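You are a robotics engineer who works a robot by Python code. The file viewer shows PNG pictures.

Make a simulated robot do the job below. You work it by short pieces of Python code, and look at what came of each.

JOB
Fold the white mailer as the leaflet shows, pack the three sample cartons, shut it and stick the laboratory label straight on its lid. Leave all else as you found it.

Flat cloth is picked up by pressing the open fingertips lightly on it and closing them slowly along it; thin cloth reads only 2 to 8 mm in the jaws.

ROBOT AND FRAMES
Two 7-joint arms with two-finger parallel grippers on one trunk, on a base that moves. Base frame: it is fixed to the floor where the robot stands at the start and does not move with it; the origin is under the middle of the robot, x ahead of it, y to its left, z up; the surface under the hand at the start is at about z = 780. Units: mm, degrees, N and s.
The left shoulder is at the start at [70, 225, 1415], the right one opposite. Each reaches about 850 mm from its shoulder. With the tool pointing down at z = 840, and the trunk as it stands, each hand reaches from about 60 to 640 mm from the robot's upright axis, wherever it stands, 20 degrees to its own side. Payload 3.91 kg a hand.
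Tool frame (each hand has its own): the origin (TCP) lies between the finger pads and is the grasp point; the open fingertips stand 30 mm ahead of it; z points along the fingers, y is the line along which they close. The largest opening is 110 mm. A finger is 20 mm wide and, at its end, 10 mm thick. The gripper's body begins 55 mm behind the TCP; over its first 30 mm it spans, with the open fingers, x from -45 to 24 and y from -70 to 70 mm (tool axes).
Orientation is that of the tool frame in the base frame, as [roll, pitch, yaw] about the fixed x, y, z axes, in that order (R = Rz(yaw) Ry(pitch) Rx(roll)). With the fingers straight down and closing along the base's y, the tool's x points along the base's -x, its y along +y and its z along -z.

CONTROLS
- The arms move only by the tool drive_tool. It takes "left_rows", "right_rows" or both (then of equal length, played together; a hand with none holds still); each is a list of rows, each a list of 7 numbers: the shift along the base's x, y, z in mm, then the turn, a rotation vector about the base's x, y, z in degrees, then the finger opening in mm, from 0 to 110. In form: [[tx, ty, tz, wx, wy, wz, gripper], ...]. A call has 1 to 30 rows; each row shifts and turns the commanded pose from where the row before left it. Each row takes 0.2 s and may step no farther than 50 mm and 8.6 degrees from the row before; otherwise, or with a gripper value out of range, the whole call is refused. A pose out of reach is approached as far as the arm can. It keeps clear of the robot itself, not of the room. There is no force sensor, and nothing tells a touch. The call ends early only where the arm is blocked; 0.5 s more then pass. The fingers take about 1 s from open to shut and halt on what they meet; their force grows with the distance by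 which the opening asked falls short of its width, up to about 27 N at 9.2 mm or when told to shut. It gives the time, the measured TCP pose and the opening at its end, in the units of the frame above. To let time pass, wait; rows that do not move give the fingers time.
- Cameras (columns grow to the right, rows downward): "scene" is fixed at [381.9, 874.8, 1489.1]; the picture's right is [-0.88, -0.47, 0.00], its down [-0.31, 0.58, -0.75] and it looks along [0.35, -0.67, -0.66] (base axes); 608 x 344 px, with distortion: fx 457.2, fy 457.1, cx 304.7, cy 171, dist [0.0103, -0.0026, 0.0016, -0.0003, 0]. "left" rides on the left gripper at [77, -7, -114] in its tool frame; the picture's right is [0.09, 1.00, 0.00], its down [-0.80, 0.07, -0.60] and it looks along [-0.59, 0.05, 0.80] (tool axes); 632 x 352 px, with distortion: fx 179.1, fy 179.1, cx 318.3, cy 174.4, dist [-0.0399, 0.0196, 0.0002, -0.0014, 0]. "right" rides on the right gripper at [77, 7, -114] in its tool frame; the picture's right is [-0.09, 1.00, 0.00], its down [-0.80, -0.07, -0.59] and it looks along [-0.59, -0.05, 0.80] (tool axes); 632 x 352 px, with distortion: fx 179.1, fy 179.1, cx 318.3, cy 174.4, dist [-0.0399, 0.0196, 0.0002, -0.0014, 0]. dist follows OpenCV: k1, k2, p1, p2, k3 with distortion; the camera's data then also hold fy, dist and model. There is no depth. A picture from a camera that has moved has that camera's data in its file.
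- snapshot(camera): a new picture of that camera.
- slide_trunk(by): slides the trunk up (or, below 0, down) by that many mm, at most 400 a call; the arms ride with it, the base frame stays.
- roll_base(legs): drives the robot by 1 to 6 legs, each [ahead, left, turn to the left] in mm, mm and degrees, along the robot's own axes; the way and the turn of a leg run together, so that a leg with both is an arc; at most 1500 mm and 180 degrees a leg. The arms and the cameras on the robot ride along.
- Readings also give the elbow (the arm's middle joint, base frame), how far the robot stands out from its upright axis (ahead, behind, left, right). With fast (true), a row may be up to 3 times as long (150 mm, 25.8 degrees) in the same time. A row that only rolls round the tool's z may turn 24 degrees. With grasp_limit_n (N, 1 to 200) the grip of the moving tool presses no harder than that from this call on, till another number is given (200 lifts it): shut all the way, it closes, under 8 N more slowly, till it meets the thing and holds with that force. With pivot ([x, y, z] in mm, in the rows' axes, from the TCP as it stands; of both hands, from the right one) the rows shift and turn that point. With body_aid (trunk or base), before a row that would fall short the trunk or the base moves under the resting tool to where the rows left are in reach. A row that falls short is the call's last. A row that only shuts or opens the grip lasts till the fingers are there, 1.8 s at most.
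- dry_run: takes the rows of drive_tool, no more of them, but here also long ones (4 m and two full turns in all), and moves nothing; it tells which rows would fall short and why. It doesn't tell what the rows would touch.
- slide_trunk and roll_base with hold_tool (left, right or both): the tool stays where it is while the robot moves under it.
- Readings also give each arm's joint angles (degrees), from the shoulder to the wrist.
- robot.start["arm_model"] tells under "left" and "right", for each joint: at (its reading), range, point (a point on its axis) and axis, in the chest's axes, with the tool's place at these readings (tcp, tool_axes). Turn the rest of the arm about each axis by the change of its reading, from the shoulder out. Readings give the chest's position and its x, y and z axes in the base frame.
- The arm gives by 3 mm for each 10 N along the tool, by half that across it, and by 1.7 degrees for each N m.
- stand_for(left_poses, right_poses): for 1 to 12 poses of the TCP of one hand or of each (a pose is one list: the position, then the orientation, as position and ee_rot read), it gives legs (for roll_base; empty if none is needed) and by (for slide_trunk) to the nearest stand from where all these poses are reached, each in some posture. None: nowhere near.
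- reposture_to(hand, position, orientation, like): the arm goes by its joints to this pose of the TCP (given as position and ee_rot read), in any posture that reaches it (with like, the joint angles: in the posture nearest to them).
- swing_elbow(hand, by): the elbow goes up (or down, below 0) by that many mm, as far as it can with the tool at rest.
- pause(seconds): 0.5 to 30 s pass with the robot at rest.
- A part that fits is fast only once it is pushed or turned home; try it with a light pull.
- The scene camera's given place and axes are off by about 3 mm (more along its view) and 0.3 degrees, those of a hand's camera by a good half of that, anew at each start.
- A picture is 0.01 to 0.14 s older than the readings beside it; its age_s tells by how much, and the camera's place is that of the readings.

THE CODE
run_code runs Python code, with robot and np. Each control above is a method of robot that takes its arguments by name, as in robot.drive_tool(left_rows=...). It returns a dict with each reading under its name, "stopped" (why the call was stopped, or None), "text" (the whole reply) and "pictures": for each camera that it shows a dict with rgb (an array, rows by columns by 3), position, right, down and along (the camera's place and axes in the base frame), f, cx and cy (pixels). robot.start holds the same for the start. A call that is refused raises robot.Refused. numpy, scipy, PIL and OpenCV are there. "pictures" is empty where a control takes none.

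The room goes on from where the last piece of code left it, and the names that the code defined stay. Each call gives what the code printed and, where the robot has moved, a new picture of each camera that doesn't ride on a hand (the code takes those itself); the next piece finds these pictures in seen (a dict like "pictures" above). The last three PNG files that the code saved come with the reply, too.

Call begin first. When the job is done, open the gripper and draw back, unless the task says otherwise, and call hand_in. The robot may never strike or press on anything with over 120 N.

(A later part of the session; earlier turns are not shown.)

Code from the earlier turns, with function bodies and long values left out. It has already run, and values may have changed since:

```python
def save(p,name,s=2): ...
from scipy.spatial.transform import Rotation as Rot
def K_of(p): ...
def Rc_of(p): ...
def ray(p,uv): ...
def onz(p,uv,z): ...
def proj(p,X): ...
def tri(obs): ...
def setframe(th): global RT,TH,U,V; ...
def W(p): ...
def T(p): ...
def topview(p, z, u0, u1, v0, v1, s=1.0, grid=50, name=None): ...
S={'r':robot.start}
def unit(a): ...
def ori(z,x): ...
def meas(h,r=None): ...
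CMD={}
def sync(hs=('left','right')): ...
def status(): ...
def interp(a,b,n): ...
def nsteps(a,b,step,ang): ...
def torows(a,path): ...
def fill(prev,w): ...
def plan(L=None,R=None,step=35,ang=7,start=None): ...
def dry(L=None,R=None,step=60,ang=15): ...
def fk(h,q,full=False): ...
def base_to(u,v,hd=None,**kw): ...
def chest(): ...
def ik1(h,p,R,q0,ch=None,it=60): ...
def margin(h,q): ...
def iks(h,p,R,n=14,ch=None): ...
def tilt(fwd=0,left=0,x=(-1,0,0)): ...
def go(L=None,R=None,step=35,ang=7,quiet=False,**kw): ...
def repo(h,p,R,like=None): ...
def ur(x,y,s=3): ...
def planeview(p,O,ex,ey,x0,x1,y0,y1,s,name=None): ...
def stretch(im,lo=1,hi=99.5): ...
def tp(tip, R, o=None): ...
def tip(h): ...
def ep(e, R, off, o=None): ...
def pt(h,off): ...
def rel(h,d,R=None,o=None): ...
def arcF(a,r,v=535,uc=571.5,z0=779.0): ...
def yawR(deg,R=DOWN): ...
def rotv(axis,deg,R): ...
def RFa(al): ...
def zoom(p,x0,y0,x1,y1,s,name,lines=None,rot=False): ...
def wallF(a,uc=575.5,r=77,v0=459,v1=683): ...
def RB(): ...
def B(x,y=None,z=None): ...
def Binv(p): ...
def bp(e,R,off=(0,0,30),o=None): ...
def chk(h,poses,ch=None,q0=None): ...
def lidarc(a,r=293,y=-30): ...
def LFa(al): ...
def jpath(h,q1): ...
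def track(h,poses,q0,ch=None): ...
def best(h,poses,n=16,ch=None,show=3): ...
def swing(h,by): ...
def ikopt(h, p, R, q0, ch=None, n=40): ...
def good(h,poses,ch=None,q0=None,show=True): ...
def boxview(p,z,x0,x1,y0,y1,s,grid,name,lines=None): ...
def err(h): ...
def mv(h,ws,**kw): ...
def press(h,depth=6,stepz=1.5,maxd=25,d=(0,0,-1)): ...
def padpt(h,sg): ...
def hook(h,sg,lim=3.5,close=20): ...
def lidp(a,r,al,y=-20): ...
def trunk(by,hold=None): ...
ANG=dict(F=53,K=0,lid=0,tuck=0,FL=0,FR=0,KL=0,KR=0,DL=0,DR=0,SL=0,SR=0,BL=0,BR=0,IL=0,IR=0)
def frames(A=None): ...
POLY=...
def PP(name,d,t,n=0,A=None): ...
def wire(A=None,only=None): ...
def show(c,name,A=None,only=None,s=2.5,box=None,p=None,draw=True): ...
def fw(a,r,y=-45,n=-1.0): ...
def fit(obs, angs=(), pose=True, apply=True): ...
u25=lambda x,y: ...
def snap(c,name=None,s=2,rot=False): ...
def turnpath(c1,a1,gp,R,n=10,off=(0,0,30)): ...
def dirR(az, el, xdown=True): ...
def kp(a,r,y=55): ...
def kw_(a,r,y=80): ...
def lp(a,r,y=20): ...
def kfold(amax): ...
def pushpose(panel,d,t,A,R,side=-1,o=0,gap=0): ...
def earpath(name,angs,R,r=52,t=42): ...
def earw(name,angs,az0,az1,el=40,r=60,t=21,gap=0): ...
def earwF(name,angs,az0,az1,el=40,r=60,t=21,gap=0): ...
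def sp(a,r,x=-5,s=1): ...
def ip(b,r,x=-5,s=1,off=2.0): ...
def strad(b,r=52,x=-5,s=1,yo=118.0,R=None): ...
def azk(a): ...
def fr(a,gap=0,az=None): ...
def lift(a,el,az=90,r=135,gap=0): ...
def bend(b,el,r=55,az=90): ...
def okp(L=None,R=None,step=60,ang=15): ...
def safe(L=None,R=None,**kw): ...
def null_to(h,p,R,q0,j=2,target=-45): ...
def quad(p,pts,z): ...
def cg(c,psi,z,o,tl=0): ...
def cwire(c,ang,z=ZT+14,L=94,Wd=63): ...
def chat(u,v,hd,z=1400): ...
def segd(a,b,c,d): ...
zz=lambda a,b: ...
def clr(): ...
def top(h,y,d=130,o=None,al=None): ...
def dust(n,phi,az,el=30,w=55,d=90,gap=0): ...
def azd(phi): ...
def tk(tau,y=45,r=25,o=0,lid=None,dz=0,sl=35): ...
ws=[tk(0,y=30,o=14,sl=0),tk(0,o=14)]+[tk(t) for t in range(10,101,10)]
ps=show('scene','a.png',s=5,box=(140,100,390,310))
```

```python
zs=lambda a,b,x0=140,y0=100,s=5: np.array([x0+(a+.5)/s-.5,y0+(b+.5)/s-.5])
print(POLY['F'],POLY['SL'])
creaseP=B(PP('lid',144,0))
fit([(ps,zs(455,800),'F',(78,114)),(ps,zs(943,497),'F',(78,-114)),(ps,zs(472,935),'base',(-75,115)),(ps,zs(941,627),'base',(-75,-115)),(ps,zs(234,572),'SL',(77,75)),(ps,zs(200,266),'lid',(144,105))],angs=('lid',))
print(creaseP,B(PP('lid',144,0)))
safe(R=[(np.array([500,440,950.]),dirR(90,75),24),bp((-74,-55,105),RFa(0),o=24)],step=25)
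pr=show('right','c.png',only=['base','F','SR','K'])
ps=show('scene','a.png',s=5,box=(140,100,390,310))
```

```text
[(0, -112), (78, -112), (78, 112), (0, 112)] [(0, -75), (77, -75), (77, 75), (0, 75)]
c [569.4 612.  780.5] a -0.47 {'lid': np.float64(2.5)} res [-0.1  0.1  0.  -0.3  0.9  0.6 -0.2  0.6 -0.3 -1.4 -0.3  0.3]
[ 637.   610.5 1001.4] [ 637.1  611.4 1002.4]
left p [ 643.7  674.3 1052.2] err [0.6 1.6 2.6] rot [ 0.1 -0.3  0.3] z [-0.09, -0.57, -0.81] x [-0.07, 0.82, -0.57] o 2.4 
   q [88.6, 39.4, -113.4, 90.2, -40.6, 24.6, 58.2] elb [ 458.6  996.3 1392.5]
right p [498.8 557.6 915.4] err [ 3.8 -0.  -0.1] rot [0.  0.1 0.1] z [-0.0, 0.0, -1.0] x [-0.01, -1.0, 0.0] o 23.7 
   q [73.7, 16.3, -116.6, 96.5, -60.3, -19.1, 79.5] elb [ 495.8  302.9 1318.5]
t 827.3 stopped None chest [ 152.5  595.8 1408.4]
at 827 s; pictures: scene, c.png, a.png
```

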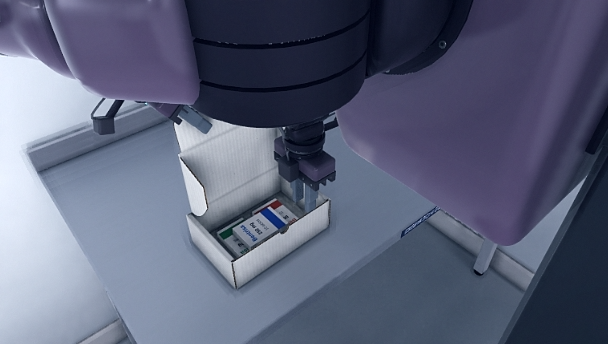

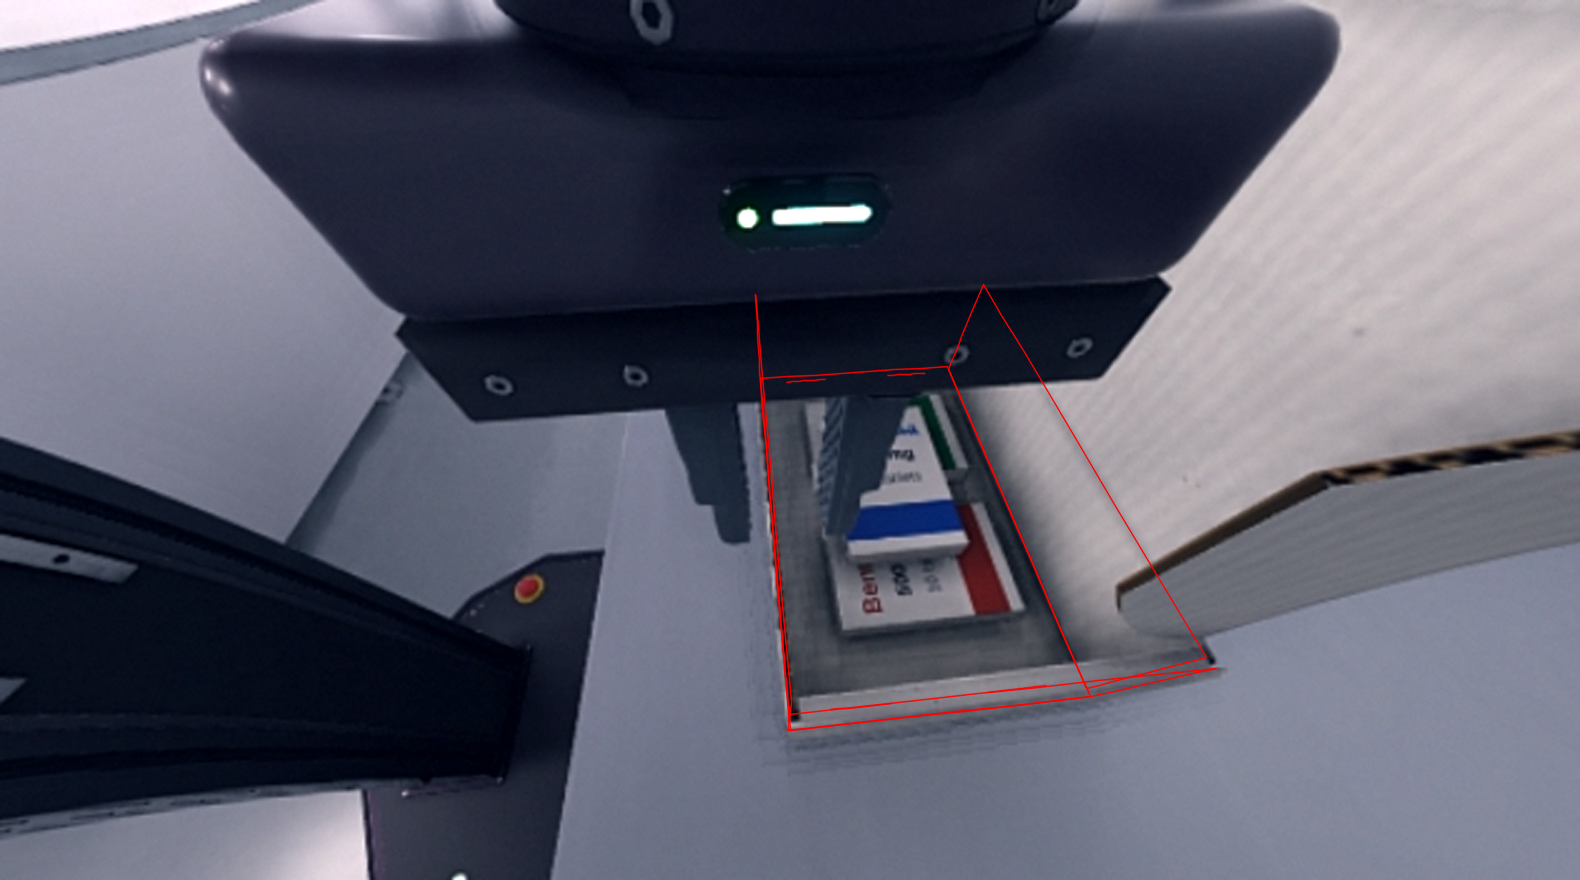

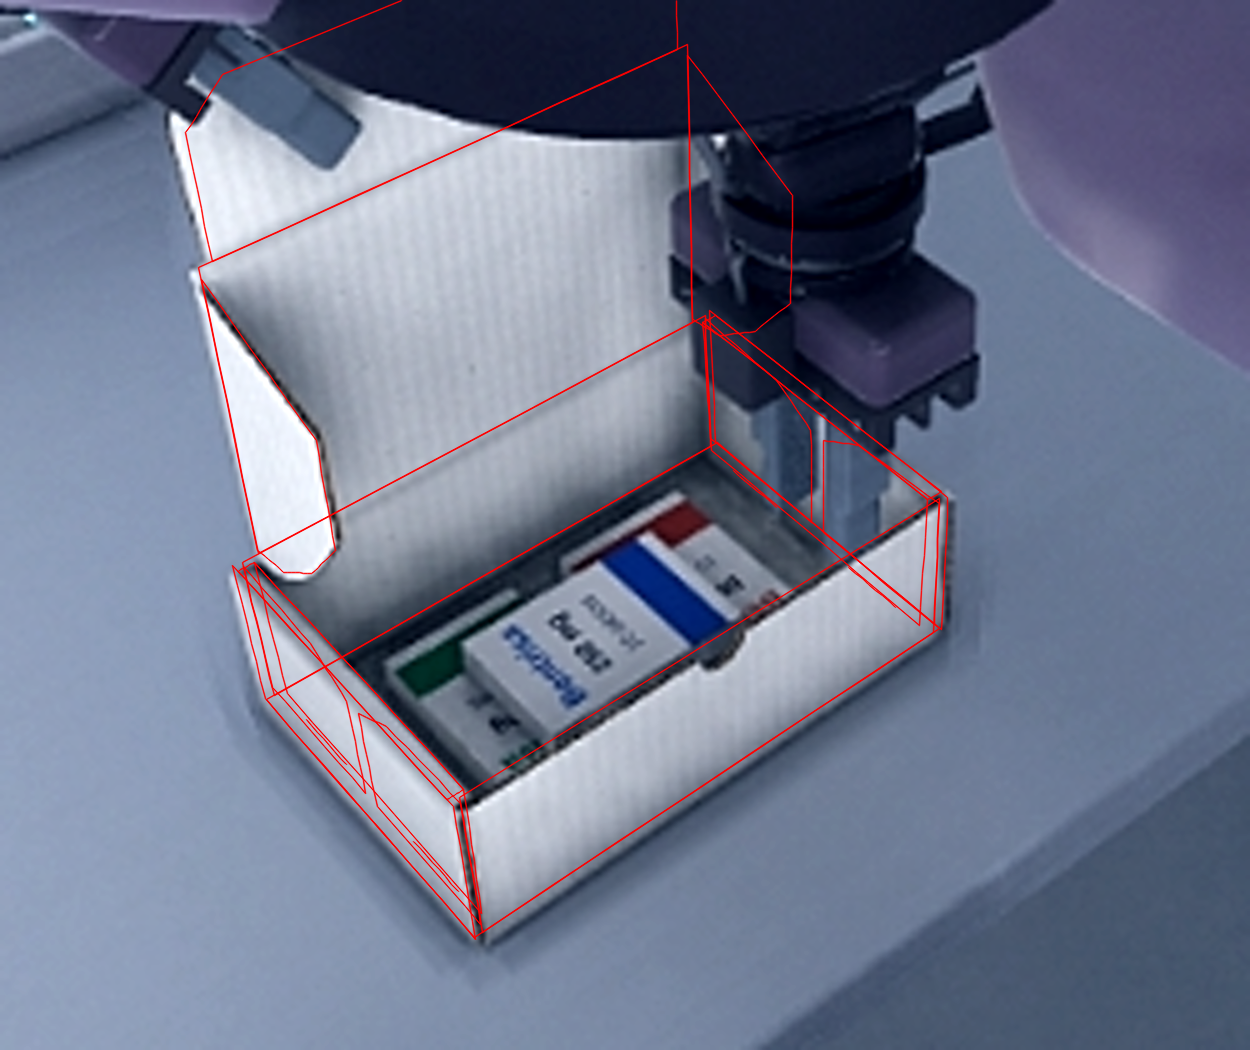

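```python
sync(['right']); CMD['right'][2]=20
safe(R=[bp((-74,-55,90),RFa(0),o=20),bp((-74,-55,22),RFa(0),o=18)],step=15,quiet=True)
go(R=[bp((-74,-55,22),RFa(0),o=0)],grasp_limit_n=200,quiet=True)
sync(['left']); CMD['left'][2]=0
pC=B(PP('lid',144,0)); pL0,RL0=CMD['left'][0].copy(),CMD['left'][1].copy(); axis=RB()@np.array([0,1.,0])
def trot(tau):
    M=Rot.from_rotvec(-axis*np.radians(tau+9.5)).as_matrix(); return (pC+M@(pL0-pC),M@RL0,0)
print(trot(45)[0],trot(45)[1][:,2],tk(45)[0],tk(45)[1][:,2])
safe(L=[trot(t) for t in (0,10,20,30,45)],step=8,ang=4)
ps=show('scene','a.png',A={'tuck':45},s=5,box=(140,100,390,310))
pl=show('left','c.png',A={'tuck':45},only=['lid','tuck','DL','K','SL','F'])
```

```text
[ 600.5  674.6 1036.1] [ 0.6 -0.6 -0.5] [ 601.1  673.9 1035.9] [ 0.6 -0.6 -0.6]
left p [ 599.9  674.2 1036.4] err [-0.6 -0.4  0.3] rot [ 0.4  0.3 -0. ] z [0.6, -0.57, -0.55] x [0.42, 0.82, -0.39] o 2.4 
   q [73.1, 56.6, -123.6, 118.2, 14.0, -23.2, 7.0] elb [ 381.8 1062.6 1345.3]
right p [493.2 559.1 833.1] err [-1.8  1.5  0.6] rot [0.1 0.1 0.1] z [-0.0, 0.0, -1.0] x [-0.01, -1.0, -0.0] o 2.7 
   q [64.4, 12.1, -120.6, 82.4, -51.0, -20.2, 70.6] elb [ 479.5  326.  1271.8]
t 833.4 stopped None chest [ 151.9  596.2 1406.2]
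at 833 s; pictures: scene, a.png, c.png
```

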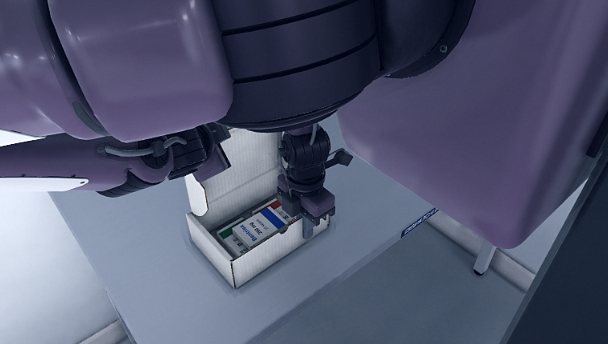

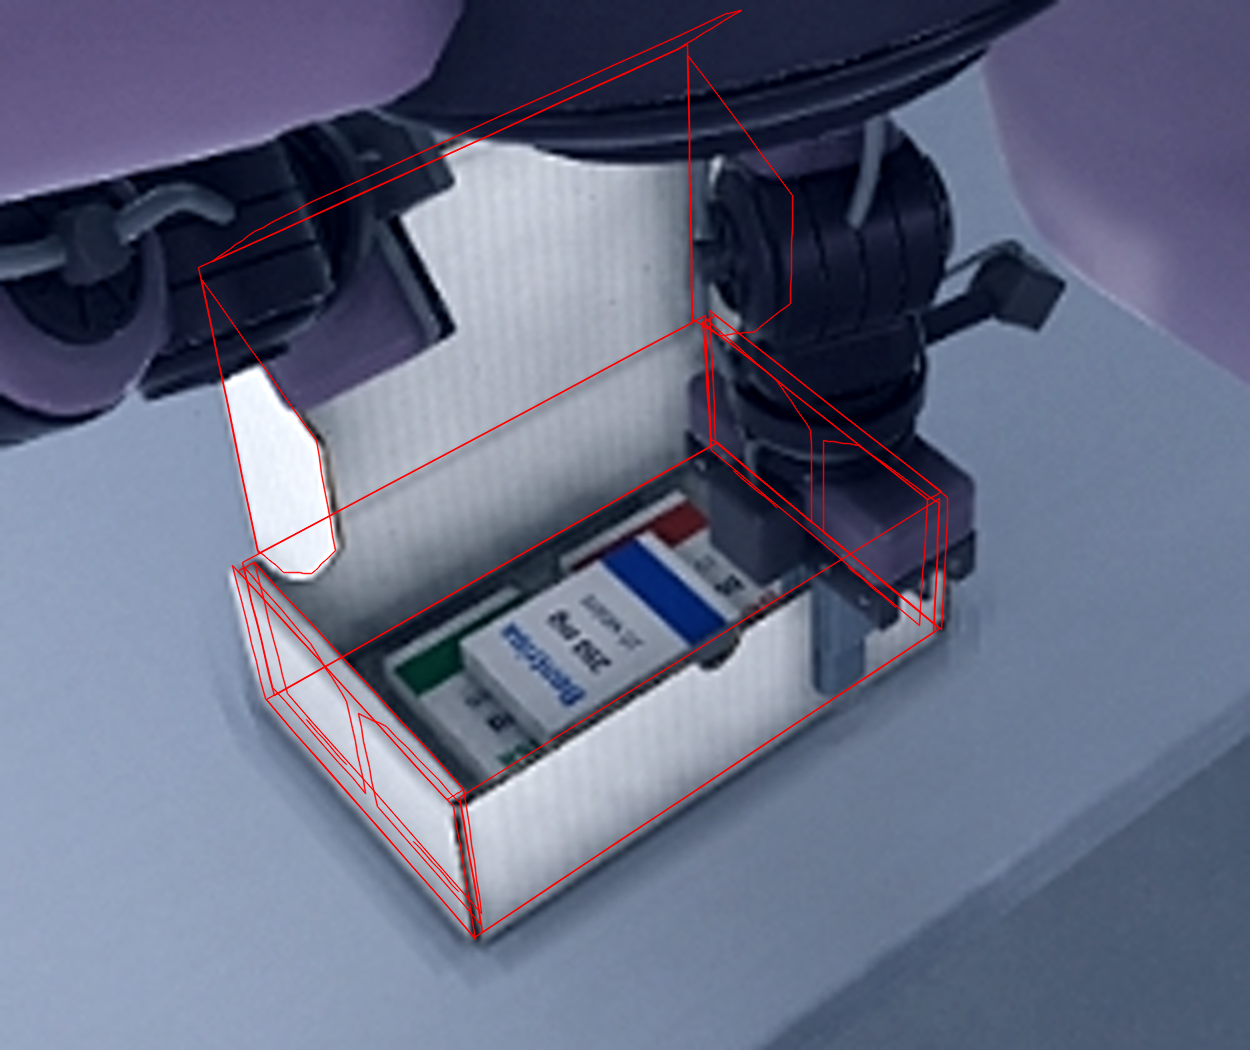

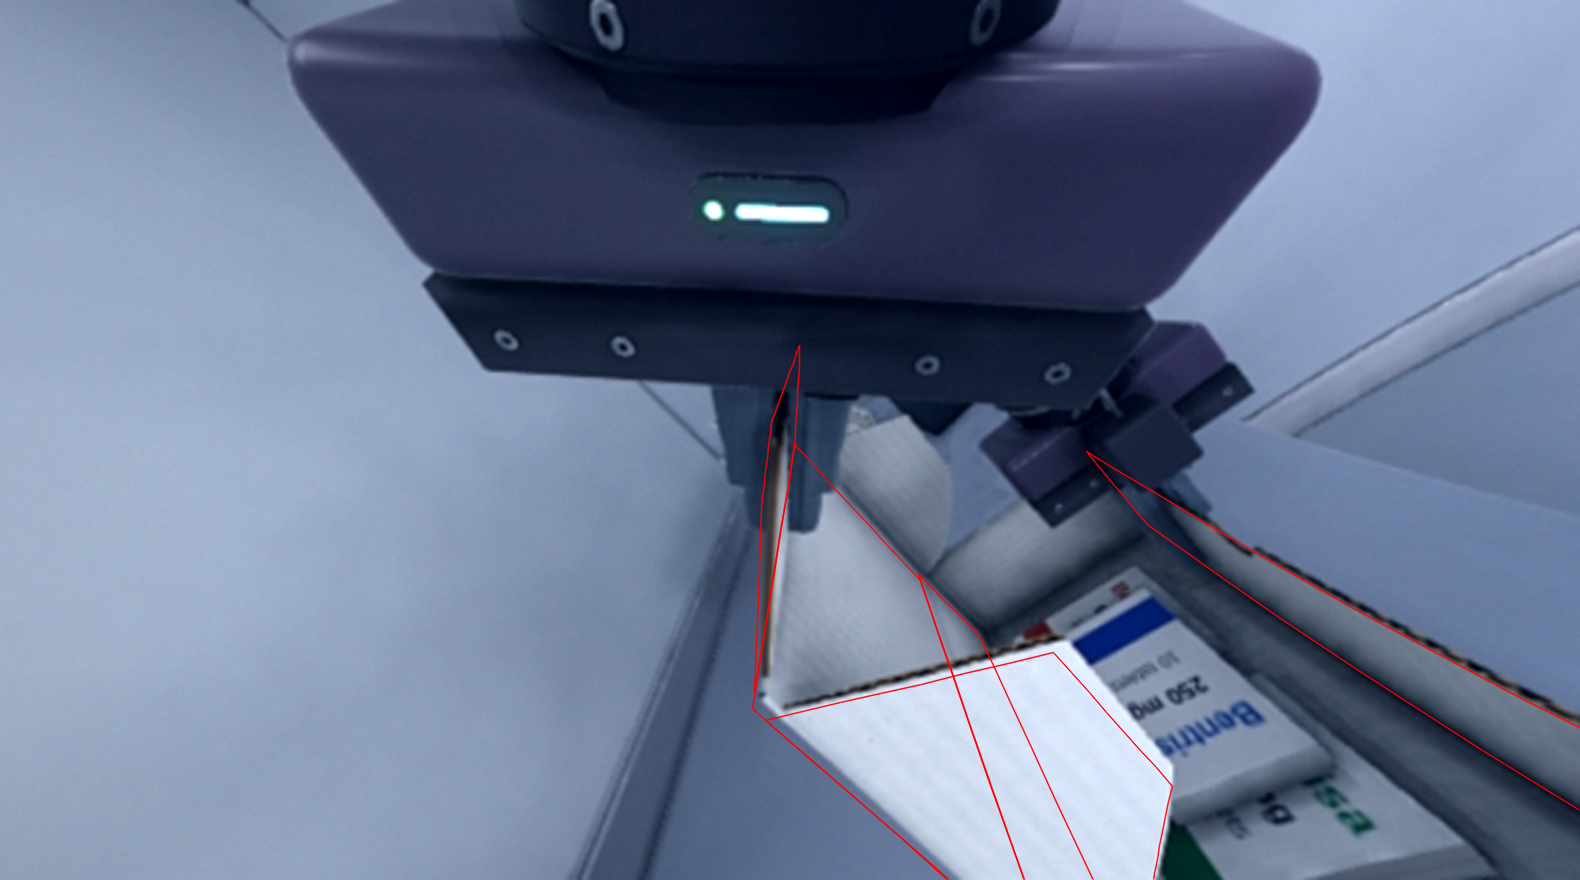

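```python
safe(L=[trot(t) for t in (55,65,75,85,95)],step=8,ang=4)
pl=show('left','b.png',A={'tuck':95},only=['lid','tuck','DL','K','SL','F'])
safe(L=[trot(t) for t in (85,75,62)],step=8,ang=4)
w=trot(62)
go(L=[(w[0],w[1],30)]*3,quiet=True)
pl=show('left','c.png',A={'tuck':62},only=['lid','tuck','DL','K','SL','F'])
```

```text
left p [588.3 674.3 995.4] err [ 0.4 -0.3 -0.2] rot [ 0.3 -0.3  0.1] z [0.81, -0.58, 0.12] x [0.57, 0.82, 0.08] o 2.4 
   q [34.9, 37.8, -114.7, 83.5, 72.3, 6.0, -38.6] elb [ 350.6  993.2 1199.2]
right p [493.1 559.  833.1] err [-1.8  1.4  0.6] rot [0.2 0.1 0.1] z [-0.0, 0.0, -1.0] x [-0.01, -1.0, -0.0] o 2.7 
   q [64.4, 12.1, -120.7, 82.3, -50.9, -20.2, 70.5] elb [ 482.8  325.3 1270.8]
t 836.7 stopped None chest [ 151.1  597.1 1407.1]
left p [ 592.5  673.2 1022.5] err [ 0.3 -1.5 -1.3] rot [ 0.2 -0.2  0.2] z [0.74, -0.57, -0.34] x [0.52, 0.82, -0.25] o 2.4 
   q [51.0, 54.9, -114.6, 112.5, 38.2, -17.0, -21.8] elb [ 357.5 1054.6 1282.2]
right p [493.1 558.7 832.9] err [-1.8  1.1  0.4] rot [ 0.1 -0.   0.1] z [0.0, 0.0, -1.0] x [-0.01, -1.0, -0.0] o 2.7 
   q [64.3, 12.1, -120.8, 82.3, -50.7, -20.4, 70.5] elb [ 482.8  325.3 1270.8]
t 839.1 stopped None chest [ 152.2  595.9 1407.5]
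at 841 s; pictures: scene, b.png, c.png
```

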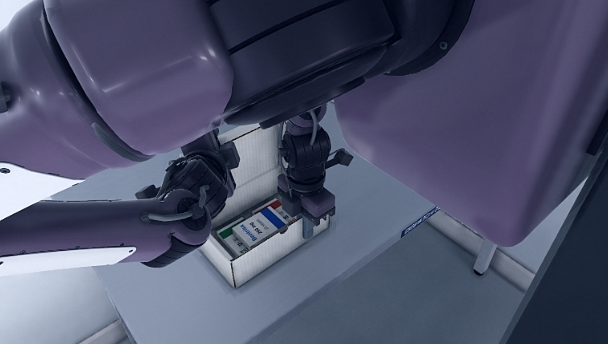

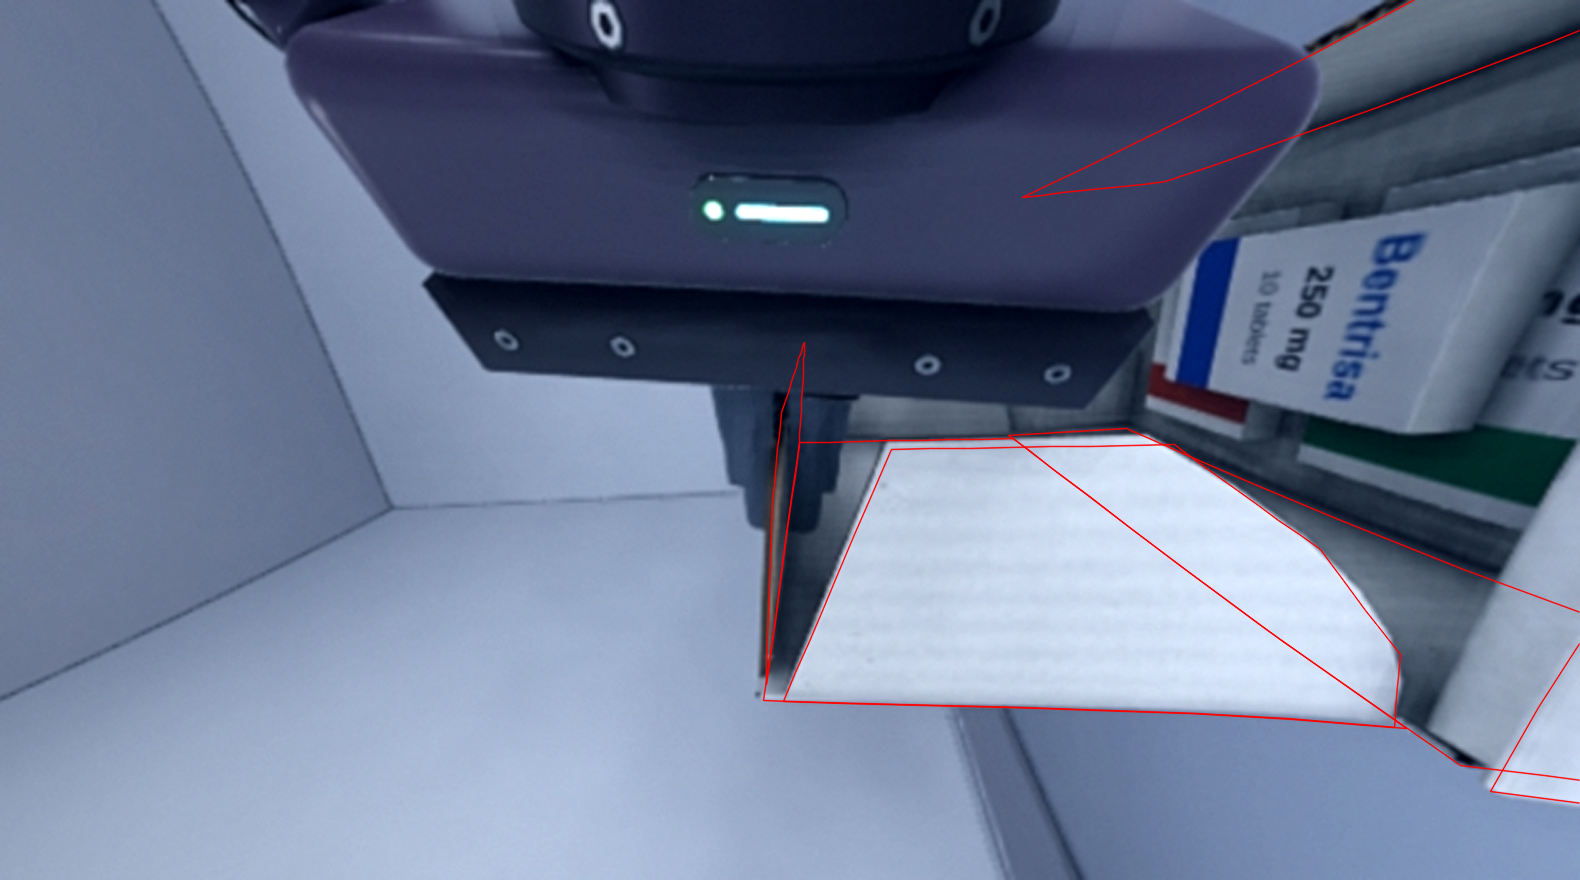

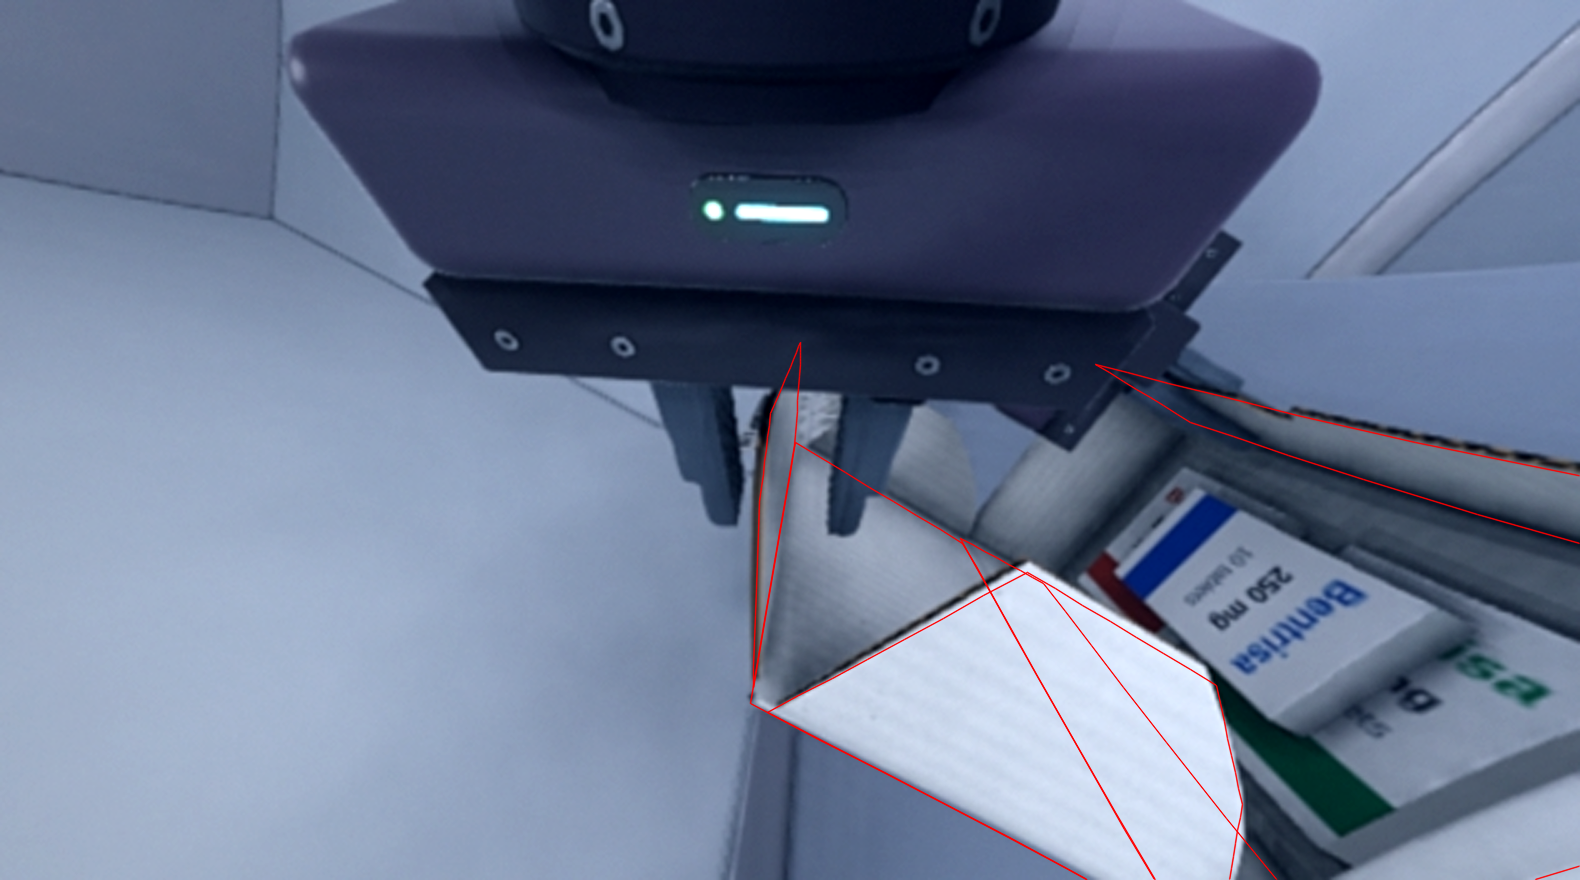

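```python
ANG['tuck']=61
p0,R0,_=CMD['left']
safe(L=[(p0-R0[:,2]*75,R0,30)],step=20,quiet=True)
safe(R=[bp((-74,-55,22),RFa(0),o=18)]*2+[bp((-74,-55,110),RFa(0),o=18),(np.array([500,440,950.]),yawR(90),0),(np.array([560,370,960.]),yawR(90),0)],step=20,quiet=True)
def cl(alpha,tau,al,r=45,y=0,o=70,gap=0):
    e=PP('tuck',r,y,-(1.5+gap),{'lid':alpha,'tuck':tau}); R=LFa(al); c=np.array([np.cos(np.radians(al)),0,np.sin(np.radians(al))])
    return bp(e+c*o/2,R,o=o)
path1=[(2.5,61,-10),(10,66,-10),(20,71,-10),(30,76,-2),(40,81,7),(48,85,14)]
path2=[(52,92,20),(56,100,25),(58,106,28),(62,107,30),(67,106,30)]
for a in path1+path2:
    w=cl(*a); A={'lid':a[0],'tuck':a[1]}; bt=Binv(w[0]+w[1]@[0,0,30.])+35*np.array([np.cos(np.radians(a[2])),0,np.sin(np.radians(a[2]))]); O,D,Tt,N=frames(A)['lid']
    print(a,'tuck tip',PP('tuck',71,0,0,A),'back finger clear',round(float(-(bt-O)@N-1.5),1),'d',round(float((bt-O)@D)))
pre=[(np.array([560,720,1110.]),tk(25)[1],70),cl(2.5,61,-10,gap=45),cl(2.5,61,-10,gap=10)]
print(okp(L=pre+[cl(*a) for a in path1+path2]))
ps=show('scene','a.png',s=5,box=(140,100,390,310))
```

```text
(2.5, 61, -10) tuck tip [  4.2   0.  253.5] back finger clear 28.2 d 152
(10, 66, -10) tuck tip [-19.9   0.  237. ] back finger clear 23.8 d 140
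(20, 71, -10) tuck tip [-46.2   0.  212.1] back finger clear 17.1 d 125
(30, 76, -2) tuck tip [-66.2   0.  183.1] back finger clear 14.6 d 119
(40, 81, 7) tuck tip [-79.4   0.  151.7] back finger clear 13.0 d 114
(48, 85, 14) tuck tip [-84.9   0.  125.9] back finger clear 11.8 d 110
(52, 92, 20) tuck tip [-81.2   0.  109.2] back finger clear 12.8 d 107
(56, 100, 25) tuck tip [-74.3   0.   93.7] back finger clear 13.9 d 102
(58, 106, 28) tuck tip [-67.7   0.   86.1] back finger clear 15.5 d 98
(62, 107, 30) tuck tip [-66.7   0.   75.9] back finger clear 14.4 d 95
(67, 106, 30) tuck tip [-67.2   0.   63.8] back finger clear 10.7 d 91
True
at 848 s; pictures: scene, a.png
```

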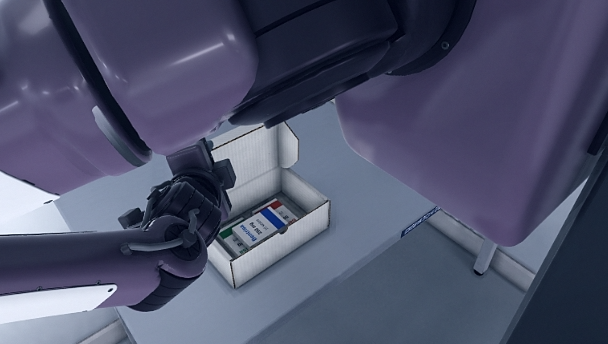

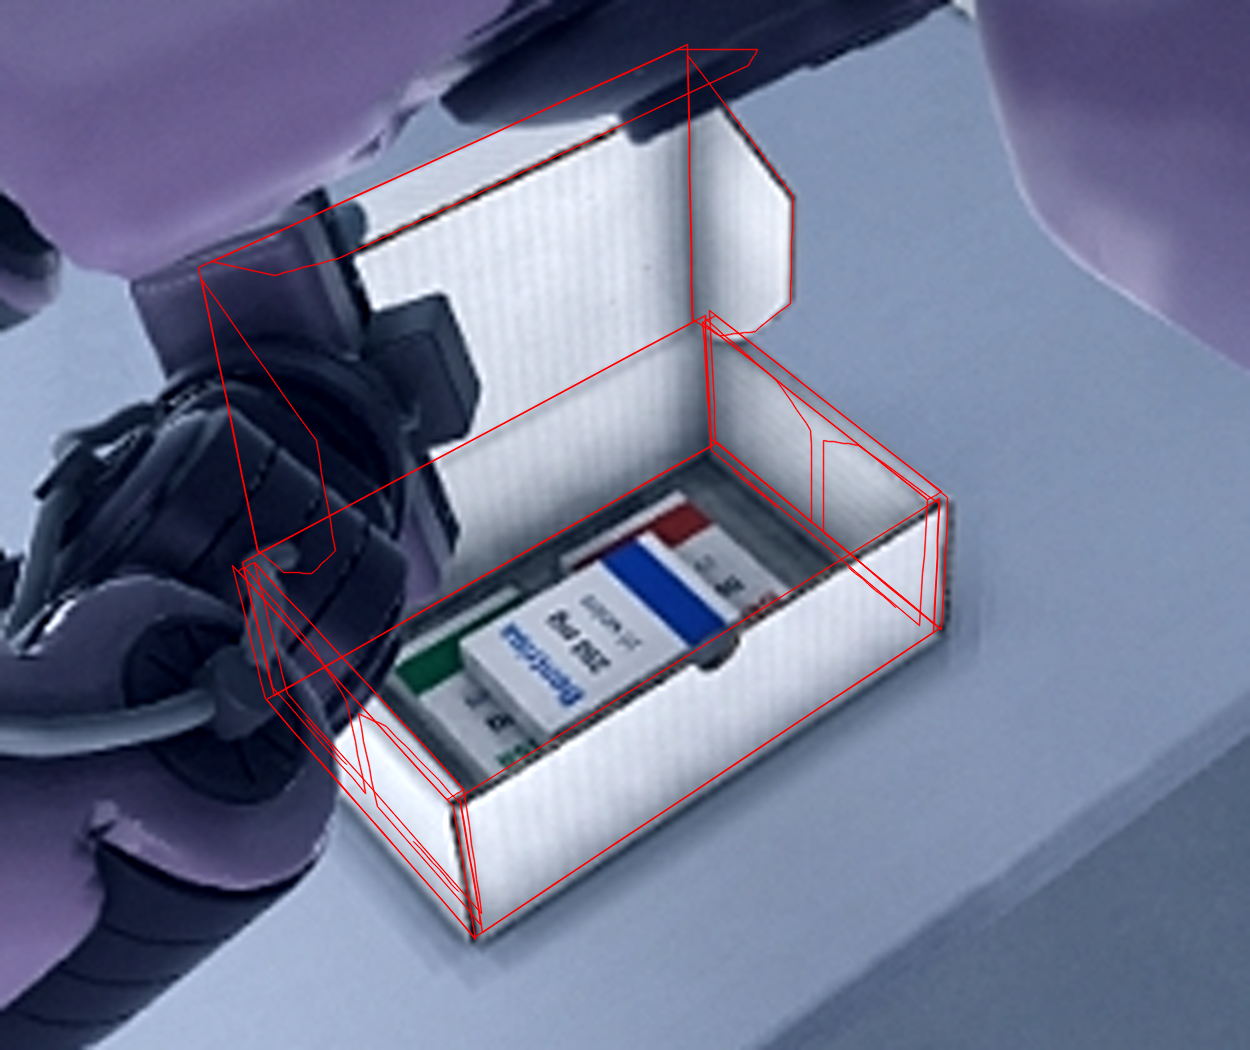

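```python
p0,R0,_=CMD['left']; p1=p0-R0[:,2]*35
safe(L=[(p1,R0,30),(p1+[0,0,60],tk(35)[1],30),(np.array([570,690,1125.]),tk(10,sl=20)[1],70),cl(2.5,61,-10,gap=45),cl(2.5,61,-10,gap=12)],step=20,quiet=True)
sync(['left']); CMD['left'][2]=70
pl=show('left','b.png',only=['lid','tuck','DL','K','SL','F'])
safe(L=[cl(*a) for a in path1[:4]],step=6,ang=4)
A={'lid':30,'tuck':76}
pl=show('left','c.png',A=A,only=['lid','tuck','DL','K','SL','F'])
ps=show('scene','a.png',A=A,s=5,box=(140,100,390,310))
```

```text
left p [ 562.9  611.6 1002.4] err [-0.9 -0.4  1.4] rot [ 0.1  0.3 -0.3] z [-0.04, 0.0, -1.0] x [0.01, 1.0, 0.0] o 70.6 
   q [91.2, 11.0, -117.0, 93.8, -63.7, 1.6, 81.6] elb [ 516.4  859.  1397.7]
right p [557.1 371.1 959.9] err [-2.9  1.1 -0.1] rot [0.2 0.1 0. ] z [-0.0, 0.0, -1.0] x [0.0, -1.0, -0.0] o 0.0 
   q [86.3, 47.8, -120.3, 105.0, -58.2, -10.5, 54.9] elb [ 431.7  160.8 1375.1]
t 857.0 stopped None chest [ 153.2  594.3 1399.7]
at 857 s; pictures: scene, b.png, c.png, a.png
```

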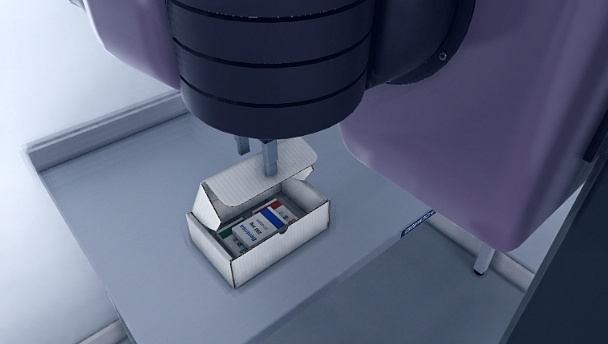

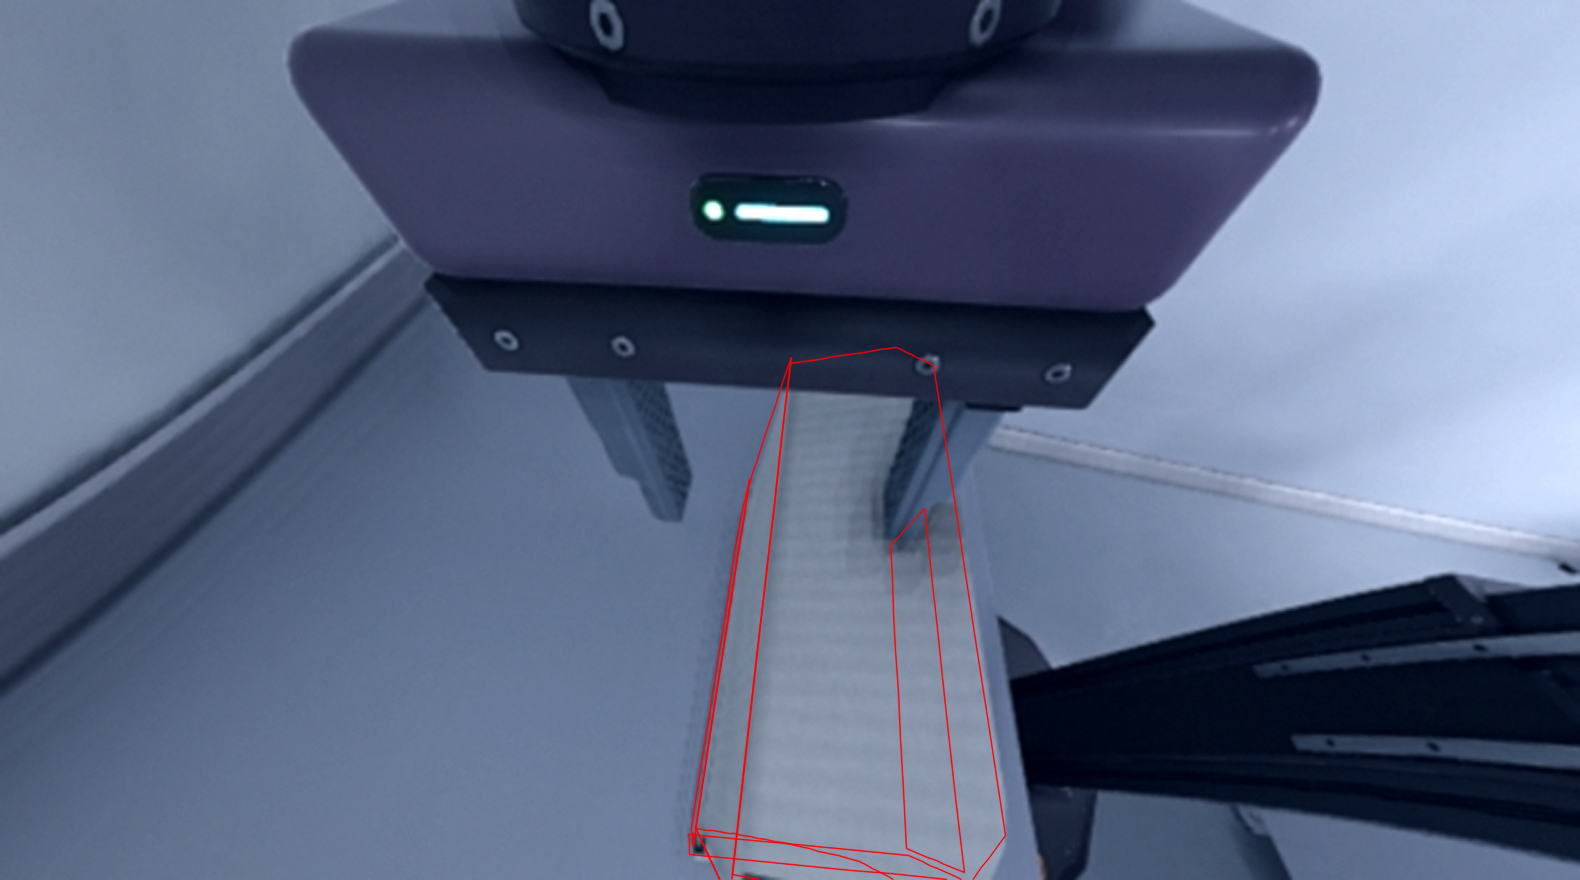

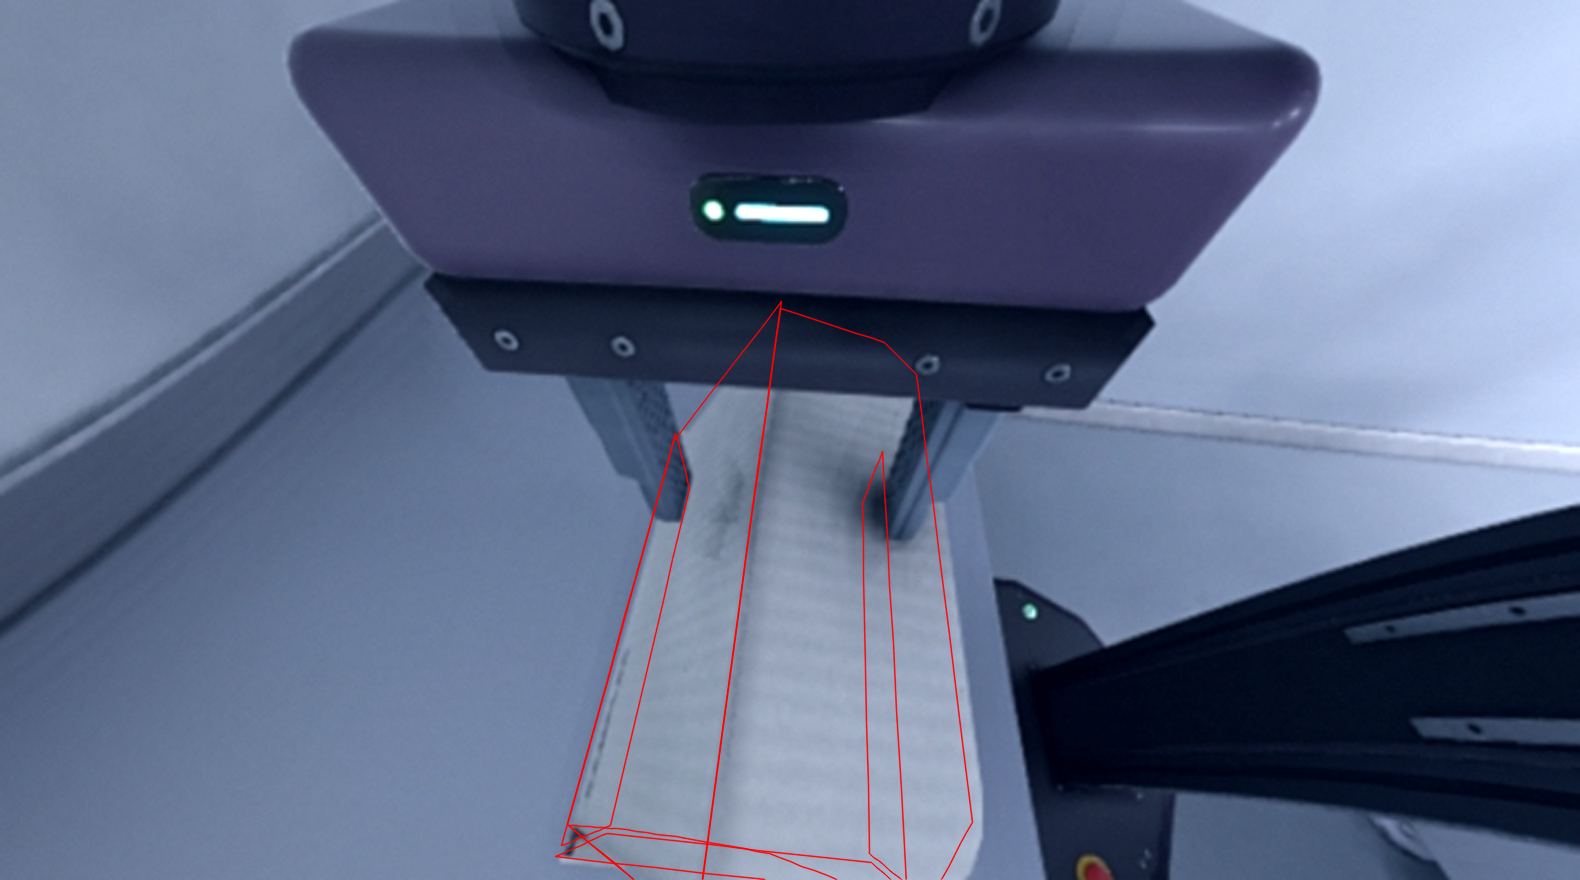

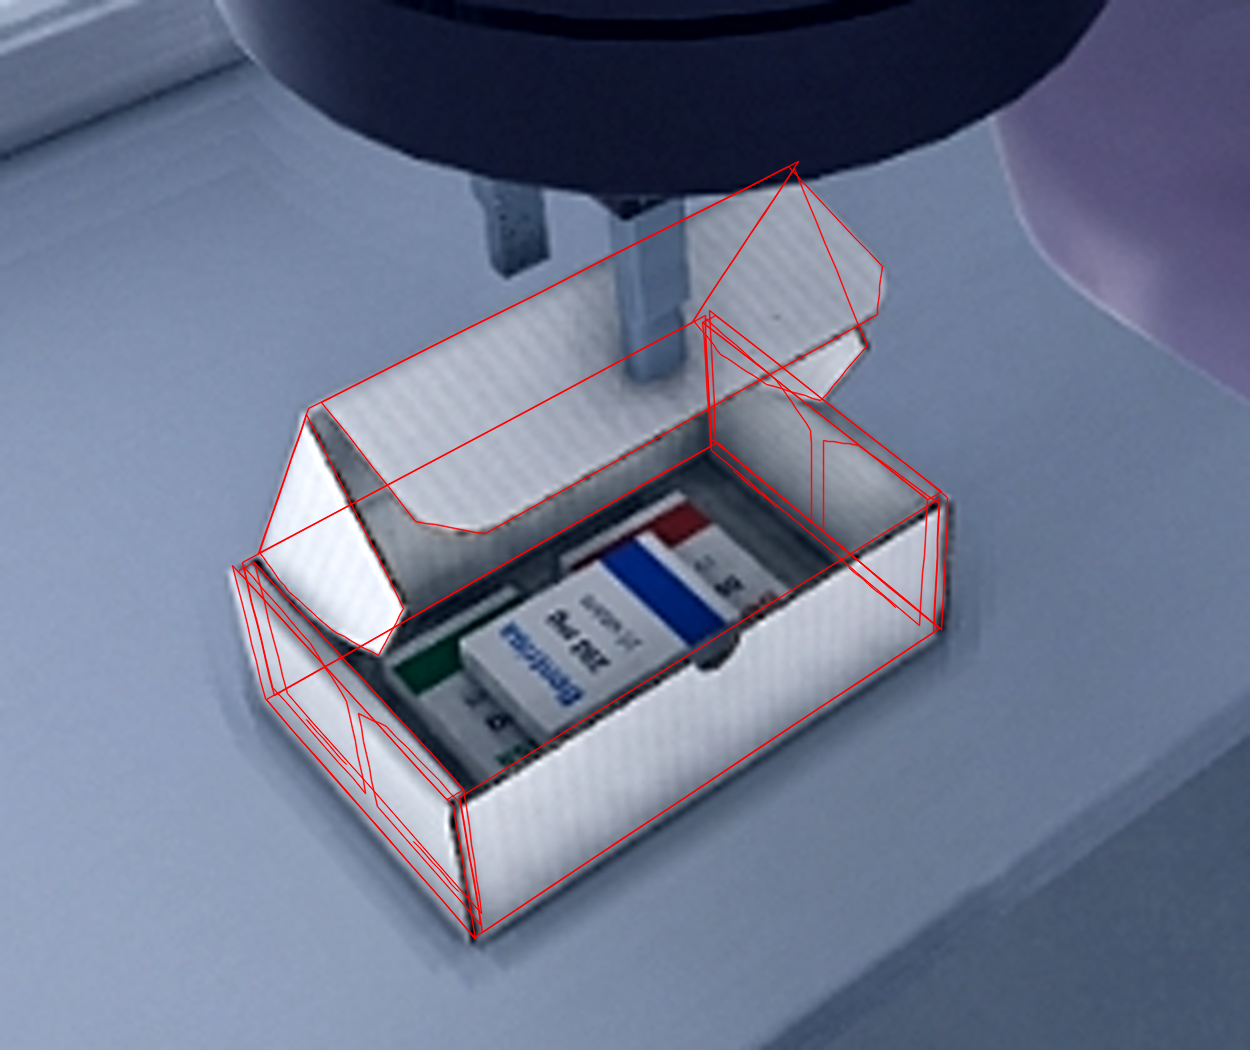

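```python
safe(L=[cl(*a) for a in path1[4:]],step=6,ang=4)
A={'lid':48,'tuck':85}
ps=show('scene','a.png',A=A,s=5,box=(140,100,390,310))
pl=show('left','c.png',A=A,only=['lid','tuck','DL','K','SL','F'])
wr=[bp((110,-200,130),RFa(0),o=0),bp((110,-60,70),RFa(0),o=0),bp((105,-8,57),RFa(0),o=0),bp((92,-8,57),RFa(0),o=0)]
print(okp(R=wr))
```

```text
left p [528.2 612.6 964.8] err [-1.   0.2  2. ] rot [-0.1  0.1 -0.2] z [0.24, -0.0, -0.97] x [0.01, 1.0, -0.0] o 70.5 
   q [87.1, 9.8, -122.5, 105.1, -59.0, -25.0, 92.5] elb [ 513.2  858.8 1375.2]
right p [557.1 371.1 959.8] err [-2.9  1.1 -0.2] rot [0.2 0.1 0. ] z [-0.0, 0.0, -1.0] x [0.0, -1.0, -0.0] o 0.0 
   q [86.3, 47.7, -120.3, 104.9, -58.2, -10.5, 54.9] elb [ 431.7  160.8 1375.1]
t 859.2 stopped None chest [ 152.9  594.2 1399.7]
True
at 859 s; pictures: scene, a.png, c.png
```

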